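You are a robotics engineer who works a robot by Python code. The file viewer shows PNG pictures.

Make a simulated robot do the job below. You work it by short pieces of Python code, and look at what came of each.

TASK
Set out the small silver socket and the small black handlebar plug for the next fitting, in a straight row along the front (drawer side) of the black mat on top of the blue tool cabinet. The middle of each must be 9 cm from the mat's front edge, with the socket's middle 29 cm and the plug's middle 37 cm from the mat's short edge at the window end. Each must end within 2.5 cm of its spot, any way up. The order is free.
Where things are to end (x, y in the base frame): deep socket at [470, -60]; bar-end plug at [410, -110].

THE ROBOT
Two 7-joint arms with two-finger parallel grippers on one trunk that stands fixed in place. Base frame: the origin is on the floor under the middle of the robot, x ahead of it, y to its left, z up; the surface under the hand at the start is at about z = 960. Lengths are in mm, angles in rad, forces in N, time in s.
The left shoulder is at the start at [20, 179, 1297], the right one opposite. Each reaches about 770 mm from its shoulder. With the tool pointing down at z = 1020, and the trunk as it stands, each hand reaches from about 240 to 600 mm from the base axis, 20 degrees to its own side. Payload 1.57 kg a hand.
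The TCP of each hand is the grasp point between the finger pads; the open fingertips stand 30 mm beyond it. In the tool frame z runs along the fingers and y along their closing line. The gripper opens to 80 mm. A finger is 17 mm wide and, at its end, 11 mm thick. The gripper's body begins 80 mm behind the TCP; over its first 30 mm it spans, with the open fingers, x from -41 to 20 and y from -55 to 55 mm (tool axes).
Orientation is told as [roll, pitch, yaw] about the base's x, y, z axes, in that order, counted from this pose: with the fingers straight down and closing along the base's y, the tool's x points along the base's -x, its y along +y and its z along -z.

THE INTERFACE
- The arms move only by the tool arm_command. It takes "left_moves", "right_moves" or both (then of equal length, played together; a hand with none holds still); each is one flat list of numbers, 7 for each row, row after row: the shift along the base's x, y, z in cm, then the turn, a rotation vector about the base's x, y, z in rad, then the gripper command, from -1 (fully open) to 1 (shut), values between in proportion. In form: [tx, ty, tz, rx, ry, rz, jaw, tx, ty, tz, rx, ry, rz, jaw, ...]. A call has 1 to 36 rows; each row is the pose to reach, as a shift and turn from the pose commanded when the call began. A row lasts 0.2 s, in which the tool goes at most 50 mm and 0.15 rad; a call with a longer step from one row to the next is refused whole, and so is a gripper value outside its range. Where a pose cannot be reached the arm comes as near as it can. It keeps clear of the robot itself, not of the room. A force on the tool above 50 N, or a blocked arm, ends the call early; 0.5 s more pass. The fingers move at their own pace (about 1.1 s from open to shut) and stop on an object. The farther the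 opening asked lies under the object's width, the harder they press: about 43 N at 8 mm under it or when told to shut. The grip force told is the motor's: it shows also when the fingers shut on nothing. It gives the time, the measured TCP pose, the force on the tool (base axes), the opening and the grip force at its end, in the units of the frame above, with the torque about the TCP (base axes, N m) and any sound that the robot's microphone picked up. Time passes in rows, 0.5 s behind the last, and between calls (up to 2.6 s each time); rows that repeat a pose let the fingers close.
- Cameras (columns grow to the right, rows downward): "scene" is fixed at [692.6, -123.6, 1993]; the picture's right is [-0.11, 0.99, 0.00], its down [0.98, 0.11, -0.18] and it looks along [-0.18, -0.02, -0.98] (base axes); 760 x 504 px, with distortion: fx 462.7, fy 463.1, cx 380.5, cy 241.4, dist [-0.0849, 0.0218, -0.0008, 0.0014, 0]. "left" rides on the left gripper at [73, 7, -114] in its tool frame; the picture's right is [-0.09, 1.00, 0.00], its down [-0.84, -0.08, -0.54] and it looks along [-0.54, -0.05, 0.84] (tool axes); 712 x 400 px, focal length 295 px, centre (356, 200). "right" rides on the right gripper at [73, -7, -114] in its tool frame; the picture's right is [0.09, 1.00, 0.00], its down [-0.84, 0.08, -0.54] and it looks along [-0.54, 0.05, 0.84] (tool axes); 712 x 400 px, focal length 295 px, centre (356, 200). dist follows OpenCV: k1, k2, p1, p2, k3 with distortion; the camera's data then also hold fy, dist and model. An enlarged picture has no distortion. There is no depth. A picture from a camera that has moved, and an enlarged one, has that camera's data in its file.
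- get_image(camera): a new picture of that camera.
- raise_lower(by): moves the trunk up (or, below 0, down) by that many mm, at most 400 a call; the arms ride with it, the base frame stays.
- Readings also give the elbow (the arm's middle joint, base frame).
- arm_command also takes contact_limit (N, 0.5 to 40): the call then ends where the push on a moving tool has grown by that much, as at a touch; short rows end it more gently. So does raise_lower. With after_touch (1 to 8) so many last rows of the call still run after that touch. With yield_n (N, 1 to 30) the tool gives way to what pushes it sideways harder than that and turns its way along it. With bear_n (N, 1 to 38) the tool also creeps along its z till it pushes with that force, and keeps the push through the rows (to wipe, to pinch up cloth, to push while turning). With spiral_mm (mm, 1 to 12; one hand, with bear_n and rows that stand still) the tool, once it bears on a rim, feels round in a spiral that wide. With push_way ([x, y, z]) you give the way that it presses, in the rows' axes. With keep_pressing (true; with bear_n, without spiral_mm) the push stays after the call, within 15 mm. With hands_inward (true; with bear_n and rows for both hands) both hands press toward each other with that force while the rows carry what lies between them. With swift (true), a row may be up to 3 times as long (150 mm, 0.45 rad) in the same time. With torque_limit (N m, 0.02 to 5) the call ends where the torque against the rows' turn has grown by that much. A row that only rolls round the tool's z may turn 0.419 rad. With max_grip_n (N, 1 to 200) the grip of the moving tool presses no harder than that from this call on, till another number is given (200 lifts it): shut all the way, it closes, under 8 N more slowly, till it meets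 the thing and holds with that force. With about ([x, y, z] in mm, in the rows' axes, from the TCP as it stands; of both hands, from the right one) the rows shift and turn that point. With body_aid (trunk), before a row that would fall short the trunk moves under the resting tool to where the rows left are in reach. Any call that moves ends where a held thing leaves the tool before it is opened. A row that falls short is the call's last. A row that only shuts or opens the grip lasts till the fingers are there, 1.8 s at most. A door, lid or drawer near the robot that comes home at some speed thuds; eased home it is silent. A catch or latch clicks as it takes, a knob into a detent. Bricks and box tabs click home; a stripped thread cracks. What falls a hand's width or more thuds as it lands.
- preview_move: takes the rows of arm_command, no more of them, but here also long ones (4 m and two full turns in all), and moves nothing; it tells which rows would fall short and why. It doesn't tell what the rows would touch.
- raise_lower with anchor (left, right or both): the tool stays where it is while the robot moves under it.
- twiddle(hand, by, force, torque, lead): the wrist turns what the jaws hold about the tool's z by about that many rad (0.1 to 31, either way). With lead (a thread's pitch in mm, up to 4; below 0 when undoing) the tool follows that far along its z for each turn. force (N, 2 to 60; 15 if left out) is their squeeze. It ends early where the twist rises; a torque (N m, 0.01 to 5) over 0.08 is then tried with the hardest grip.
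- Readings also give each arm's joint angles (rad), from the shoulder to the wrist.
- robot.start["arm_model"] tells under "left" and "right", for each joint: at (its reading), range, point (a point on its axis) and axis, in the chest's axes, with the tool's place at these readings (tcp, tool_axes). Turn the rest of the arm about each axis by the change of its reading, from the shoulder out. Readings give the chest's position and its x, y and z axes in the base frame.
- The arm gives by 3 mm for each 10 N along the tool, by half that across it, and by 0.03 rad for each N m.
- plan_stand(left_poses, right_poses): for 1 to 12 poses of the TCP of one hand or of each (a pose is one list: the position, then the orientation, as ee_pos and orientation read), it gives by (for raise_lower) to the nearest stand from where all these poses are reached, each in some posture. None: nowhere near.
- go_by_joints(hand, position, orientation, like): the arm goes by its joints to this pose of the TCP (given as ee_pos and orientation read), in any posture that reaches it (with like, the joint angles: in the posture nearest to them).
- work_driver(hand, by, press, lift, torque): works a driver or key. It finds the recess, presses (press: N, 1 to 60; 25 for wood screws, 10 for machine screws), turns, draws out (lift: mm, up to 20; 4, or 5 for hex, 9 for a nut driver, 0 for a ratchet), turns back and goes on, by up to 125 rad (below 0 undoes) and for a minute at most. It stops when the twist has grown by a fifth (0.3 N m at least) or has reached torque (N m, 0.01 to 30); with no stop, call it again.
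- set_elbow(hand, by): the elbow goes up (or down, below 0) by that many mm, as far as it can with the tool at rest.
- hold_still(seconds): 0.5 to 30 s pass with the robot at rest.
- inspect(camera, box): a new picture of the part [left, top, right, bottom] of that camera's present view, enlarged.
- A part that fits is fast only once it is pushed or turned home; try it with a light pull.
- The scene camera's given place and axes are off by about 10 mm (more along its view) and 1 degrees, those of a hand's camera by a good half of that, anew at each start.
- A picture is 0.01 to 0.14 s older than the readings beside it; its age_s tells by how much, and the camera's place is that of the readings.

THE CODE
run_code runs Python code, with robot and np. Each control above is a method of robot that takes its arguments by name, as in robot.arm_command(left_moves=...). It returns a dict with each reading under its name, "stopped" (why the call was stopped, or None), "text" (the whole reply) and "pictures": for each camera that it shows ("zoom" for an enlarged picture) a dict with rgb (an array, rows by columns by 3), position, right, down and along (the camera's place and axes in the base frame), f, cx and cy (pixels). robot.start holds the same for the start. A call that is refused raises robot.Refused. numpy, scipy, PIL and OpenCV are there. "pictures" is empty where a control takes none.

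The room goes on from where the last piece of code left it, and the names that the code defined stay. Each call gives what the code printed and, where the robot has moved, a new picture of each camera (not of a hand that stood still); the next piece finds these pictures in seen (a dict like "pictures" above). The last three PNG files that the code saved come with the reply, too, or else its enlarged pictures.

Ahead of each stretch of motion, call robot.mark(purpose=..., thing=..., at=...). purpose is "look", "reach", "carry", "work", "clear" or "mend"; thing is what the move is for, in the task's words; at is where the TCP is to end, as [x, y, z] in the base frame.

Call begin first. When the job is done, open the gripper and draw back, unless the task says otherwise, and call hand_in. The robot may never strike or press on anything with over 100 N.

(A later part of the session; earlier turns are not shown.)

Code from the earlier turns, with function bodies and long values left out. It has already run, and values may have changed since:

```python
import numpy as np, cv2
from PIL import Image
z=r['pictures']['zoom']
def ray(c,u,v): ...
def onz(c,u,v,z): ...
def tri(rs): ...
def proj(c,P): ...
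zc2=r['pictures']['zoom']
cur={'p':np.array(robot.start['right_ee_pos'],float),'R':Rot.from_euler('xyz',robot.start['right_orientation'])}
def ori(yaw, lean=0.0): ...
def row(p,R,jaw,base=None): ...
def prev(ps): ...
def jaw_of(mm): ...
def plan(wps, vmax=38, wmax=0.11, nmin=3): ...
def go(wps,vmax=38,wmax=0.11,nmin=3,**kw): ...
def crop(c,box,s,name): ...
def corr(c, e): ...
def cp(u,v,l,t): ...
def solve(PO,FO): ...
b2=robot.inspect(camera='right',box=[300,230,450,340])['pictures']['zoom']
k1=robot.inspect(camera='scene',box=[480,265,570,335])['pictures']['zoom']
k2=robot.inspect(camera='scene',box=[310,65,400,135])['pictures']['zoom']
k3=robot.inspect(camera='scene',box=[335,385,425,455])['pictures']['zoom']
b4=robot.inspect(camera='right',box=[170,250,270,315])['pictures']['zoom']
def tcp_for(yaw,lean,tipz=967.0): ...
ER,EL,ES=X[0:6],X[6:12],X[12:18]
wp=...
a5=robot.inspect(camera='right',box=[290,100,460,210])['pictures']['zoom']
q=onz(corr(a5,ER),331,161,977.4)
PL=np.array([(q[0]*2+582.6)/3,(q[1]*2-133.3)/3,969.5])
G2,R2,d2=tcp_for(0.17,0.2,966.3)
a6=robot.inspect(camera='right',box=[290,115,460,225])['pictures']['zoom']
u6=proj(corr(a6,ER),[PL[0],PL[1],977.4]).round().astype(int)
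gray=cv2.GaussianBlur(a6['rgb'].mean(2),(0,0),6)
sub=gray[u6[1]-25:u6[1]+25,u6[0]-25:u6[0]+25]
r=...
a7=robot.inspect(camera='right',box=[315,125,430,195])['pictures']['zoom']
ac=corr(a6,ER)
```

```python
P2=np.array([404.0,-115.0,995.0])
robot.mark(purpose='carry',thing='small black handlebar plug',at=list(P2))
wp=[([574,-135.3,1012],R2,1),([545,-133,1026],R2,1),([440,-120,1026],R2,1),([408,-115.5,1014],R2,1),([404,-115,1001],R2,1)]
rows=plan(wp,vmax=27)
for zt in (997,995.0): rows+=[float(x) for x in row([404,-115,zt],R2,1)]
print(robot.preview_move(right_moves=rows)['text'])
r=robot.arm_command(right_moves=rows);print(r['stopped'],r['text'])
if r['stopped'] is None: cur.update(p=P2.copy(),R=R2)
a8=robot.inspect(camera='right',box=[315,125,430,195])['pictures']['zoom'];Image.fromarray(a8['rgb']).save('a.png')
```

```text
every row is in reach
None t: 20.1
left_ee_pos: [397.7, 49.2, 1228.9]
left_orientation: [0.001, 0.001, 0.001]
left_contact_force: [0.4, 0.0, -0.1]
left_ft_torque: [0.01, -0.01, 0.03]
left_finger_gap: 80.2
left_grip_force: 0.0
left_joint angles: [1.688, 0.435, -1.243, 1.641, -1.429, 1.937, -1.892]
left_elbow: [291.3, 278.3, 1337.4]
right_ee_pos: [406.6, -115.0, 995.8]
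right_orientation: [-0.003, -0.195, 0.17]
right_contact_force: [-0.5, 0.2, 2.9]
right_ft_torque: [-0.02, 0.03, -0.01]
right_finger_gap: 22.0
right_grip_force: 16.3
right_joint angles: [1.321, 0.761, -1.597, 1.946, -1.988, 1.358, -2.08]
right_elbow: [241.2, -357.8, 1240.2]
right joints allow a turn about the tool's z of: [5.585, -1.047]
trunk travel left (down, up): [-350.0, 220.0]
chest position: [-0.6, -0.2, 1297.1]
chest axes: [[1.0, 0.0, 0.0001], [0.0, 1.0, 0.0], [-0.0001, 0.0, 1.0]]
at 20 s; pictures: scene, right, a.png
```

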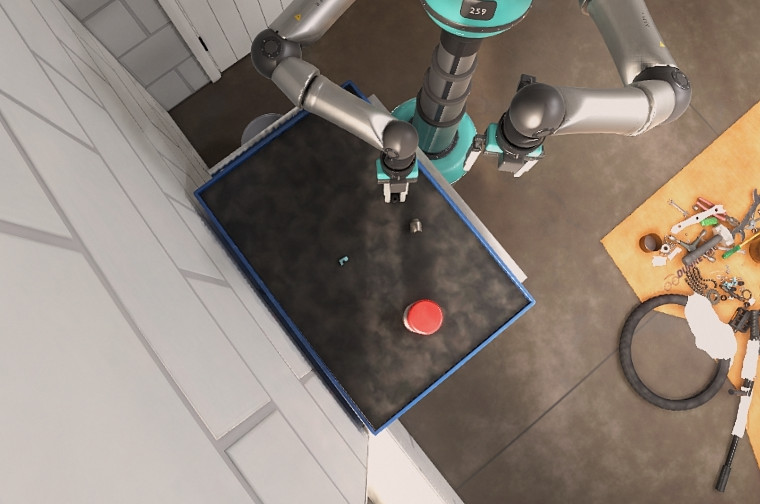

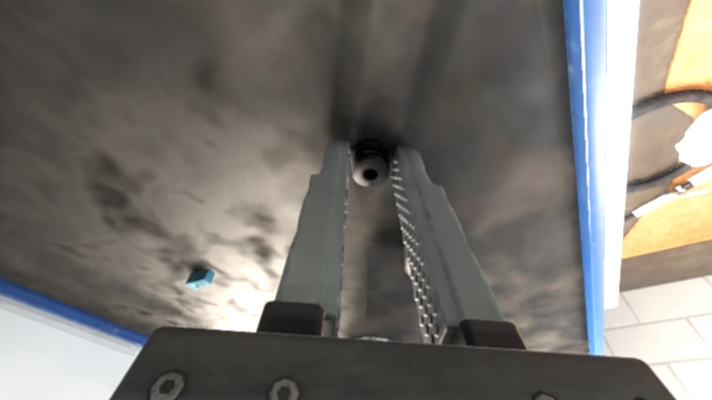

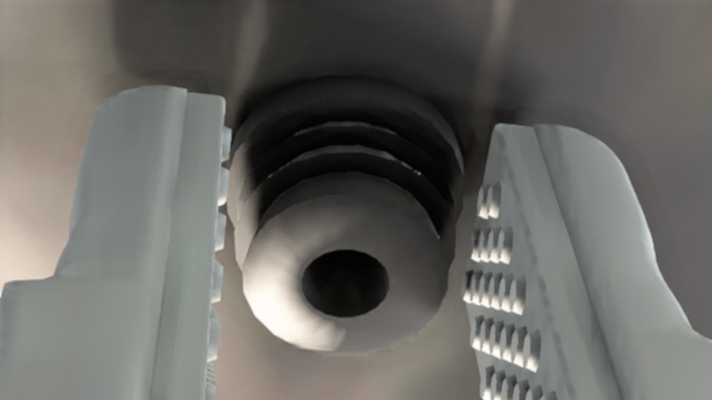

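```python
robot.mark(purpose='clear',thing='small black handlebar plug',at=[390,-150,1130])
cur['jaw']=jaw_of(46)
wp=[([402,-115.3,1022],R2,jaw_of(56)),([397,-122,1065],ori(0.15,0.17),jaw_of(75)),([390,-150,1130],ori(0.1,0.1),-1.0)]
rows=[0,0,0,0,0,0,jaw_of(28),0,0,0,0,0,0,jaw_of(38),0,0,0,0,0,0,jaw_of(46),0,0,0,0,0,0,jaw_of(46)]+plan(wp,vmax=28)
r=robot.arm_command(right_moves=rows);print(r['stopped'],r['text'])
f1=robot.inspect(camera='scene',box=[360,175,470,255])['pictures']['zoom'];Image.fromarray(f1['rgb']).save('a.png')
f2=robot.inspect(camera='scene',box=[315,205,460,345])['pictures']['zoom'];Image.fromarray(f2['rgb']).save('b.png')
```

```text
None t: 23.4
left_ee_pos: [397.7, 49.2, 1228.8]
left_orientation: [0.001, 0.001, 0.001]
left_contact_force: [0.2, 0.0, -0.4]
left_ft_torque: [0.02, 0.02, -0.04]
left_finger_gap: 80.2
left_grip_force: 0.0
left_joint angles: [1.688, 0.435, -1.243, 1.641, -1.429, 1.937, -1.892]
left_elbow: [291.3, 278.3, 1337.4]
right_ee_pos: [389.9, -149.5, 1129.7]
right_orientation: [-0.005, -0.1, 0.101]
right_contact_force: [-0.6, 0.8, -0.1]
right_ft_torque: [0.0, -0.01, -0.01]
right_finger_gap: 79.3
right_grip_force: 0.0
right_joint angles: [1.566, 0.857, -1.419, 1.993, -1.602, 1.66, -2.112]
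right_elbow: [231.1, -380.0, 1301.2]
right joints allow a turn about the tool's z of: [5.061, -0.873]
trunk travel left (down, up): [-350.0, 220.0]
chest position: [-0.1, 0.2, 1296.8]
chest axes: [[1.0, 0.0, 0.0001], [0.0, 1.0, 0.0001], [-0.0001, -0.0001, 1.0]]
at 23 s; pictures: scene, right, a.png, b.png
```

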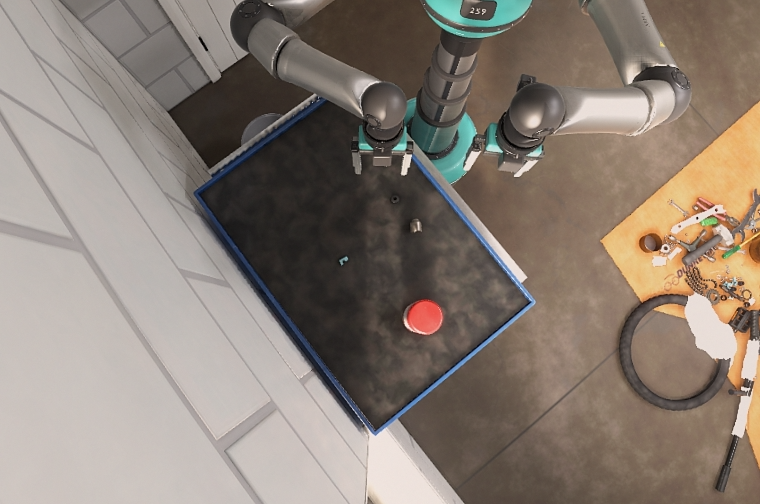

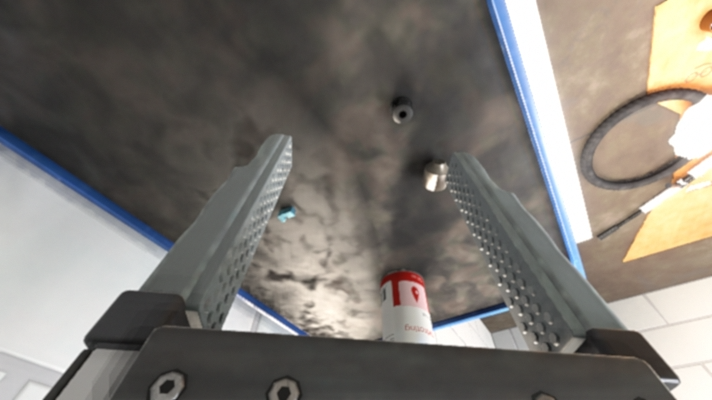

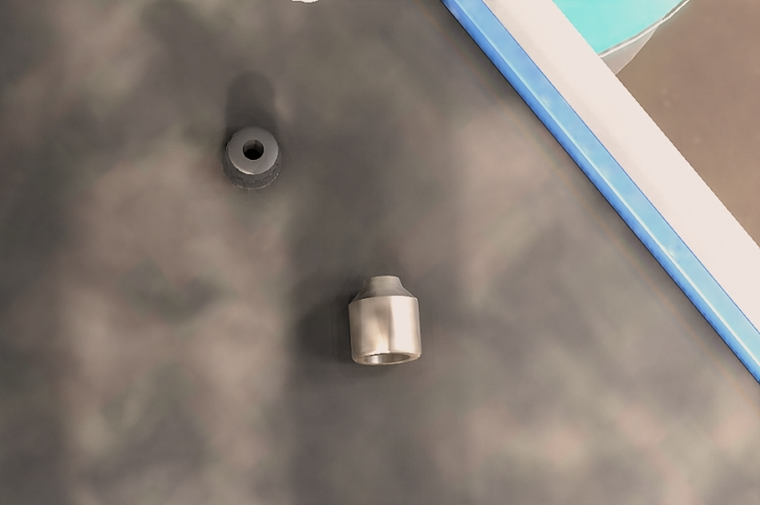

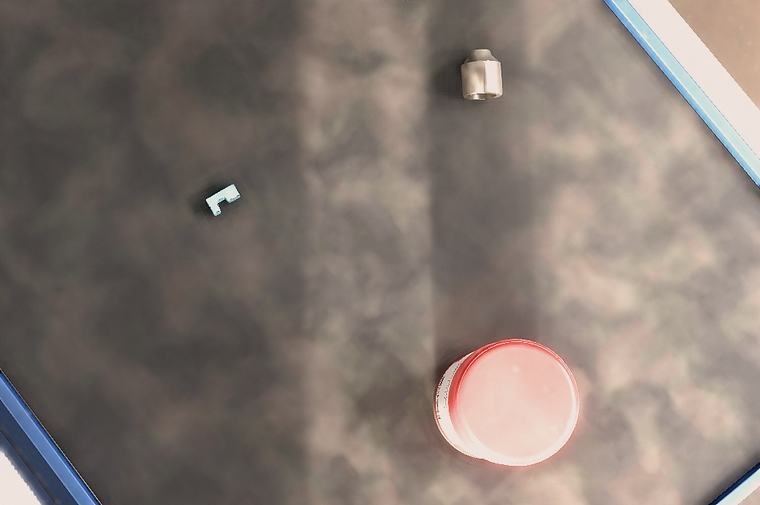

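```python
A=onz(corr(k1,ES),408,263,961.5);B=onz(corr(k2,ES),344,151,961.5);C=onz(corr(k3,ES),343,320,961.5)
u=(B-A)/np.linalg.norm(B-A);nn=np.array([-u[1],u[0],0]);nn*=np.sign(nn@(C-A))
fc=corr(f1,ES)
for n_,p,t in (('socket',onz(fc,384,320,974),(470,-60)),('plug',onz(fc,253,150,977.4),(410,-110))):
    print(n_,p,'from short edge',(p-A)@u,'from front',(p-A)@nn,'off given spot',np.linalg.norm(p[:2]-t))
print('clip',onz(corr(f2,ES),223,200,970),onz(corr(z,ES),290,311,970))
print('can',onz(corr(f2,ES),517,402,1160),onz(corr(zc2,ES),469,346,1160))
```

```text
socket [466.799 -61.157 974.   ] from short edge 289.19217633501825 from front 94.1036334131542 off given spot 3.4035267528717137
plug [ 411.282 -114.531  977.4  ] from short edge 366.1939302098105 from front 92.79057649345984 off given spot 4.709159663426559
clip [ 563.987 -211.042  970.   ] [ 563.654 -211.046  970.   ]
can [ 670.207  -37.63  1160.   ] [ 670.324  -36.851 1160.   ]
at 23 s; pictures: none, as the robot has not moved
```

Request:
hand_in()

```text
Handed in.
```

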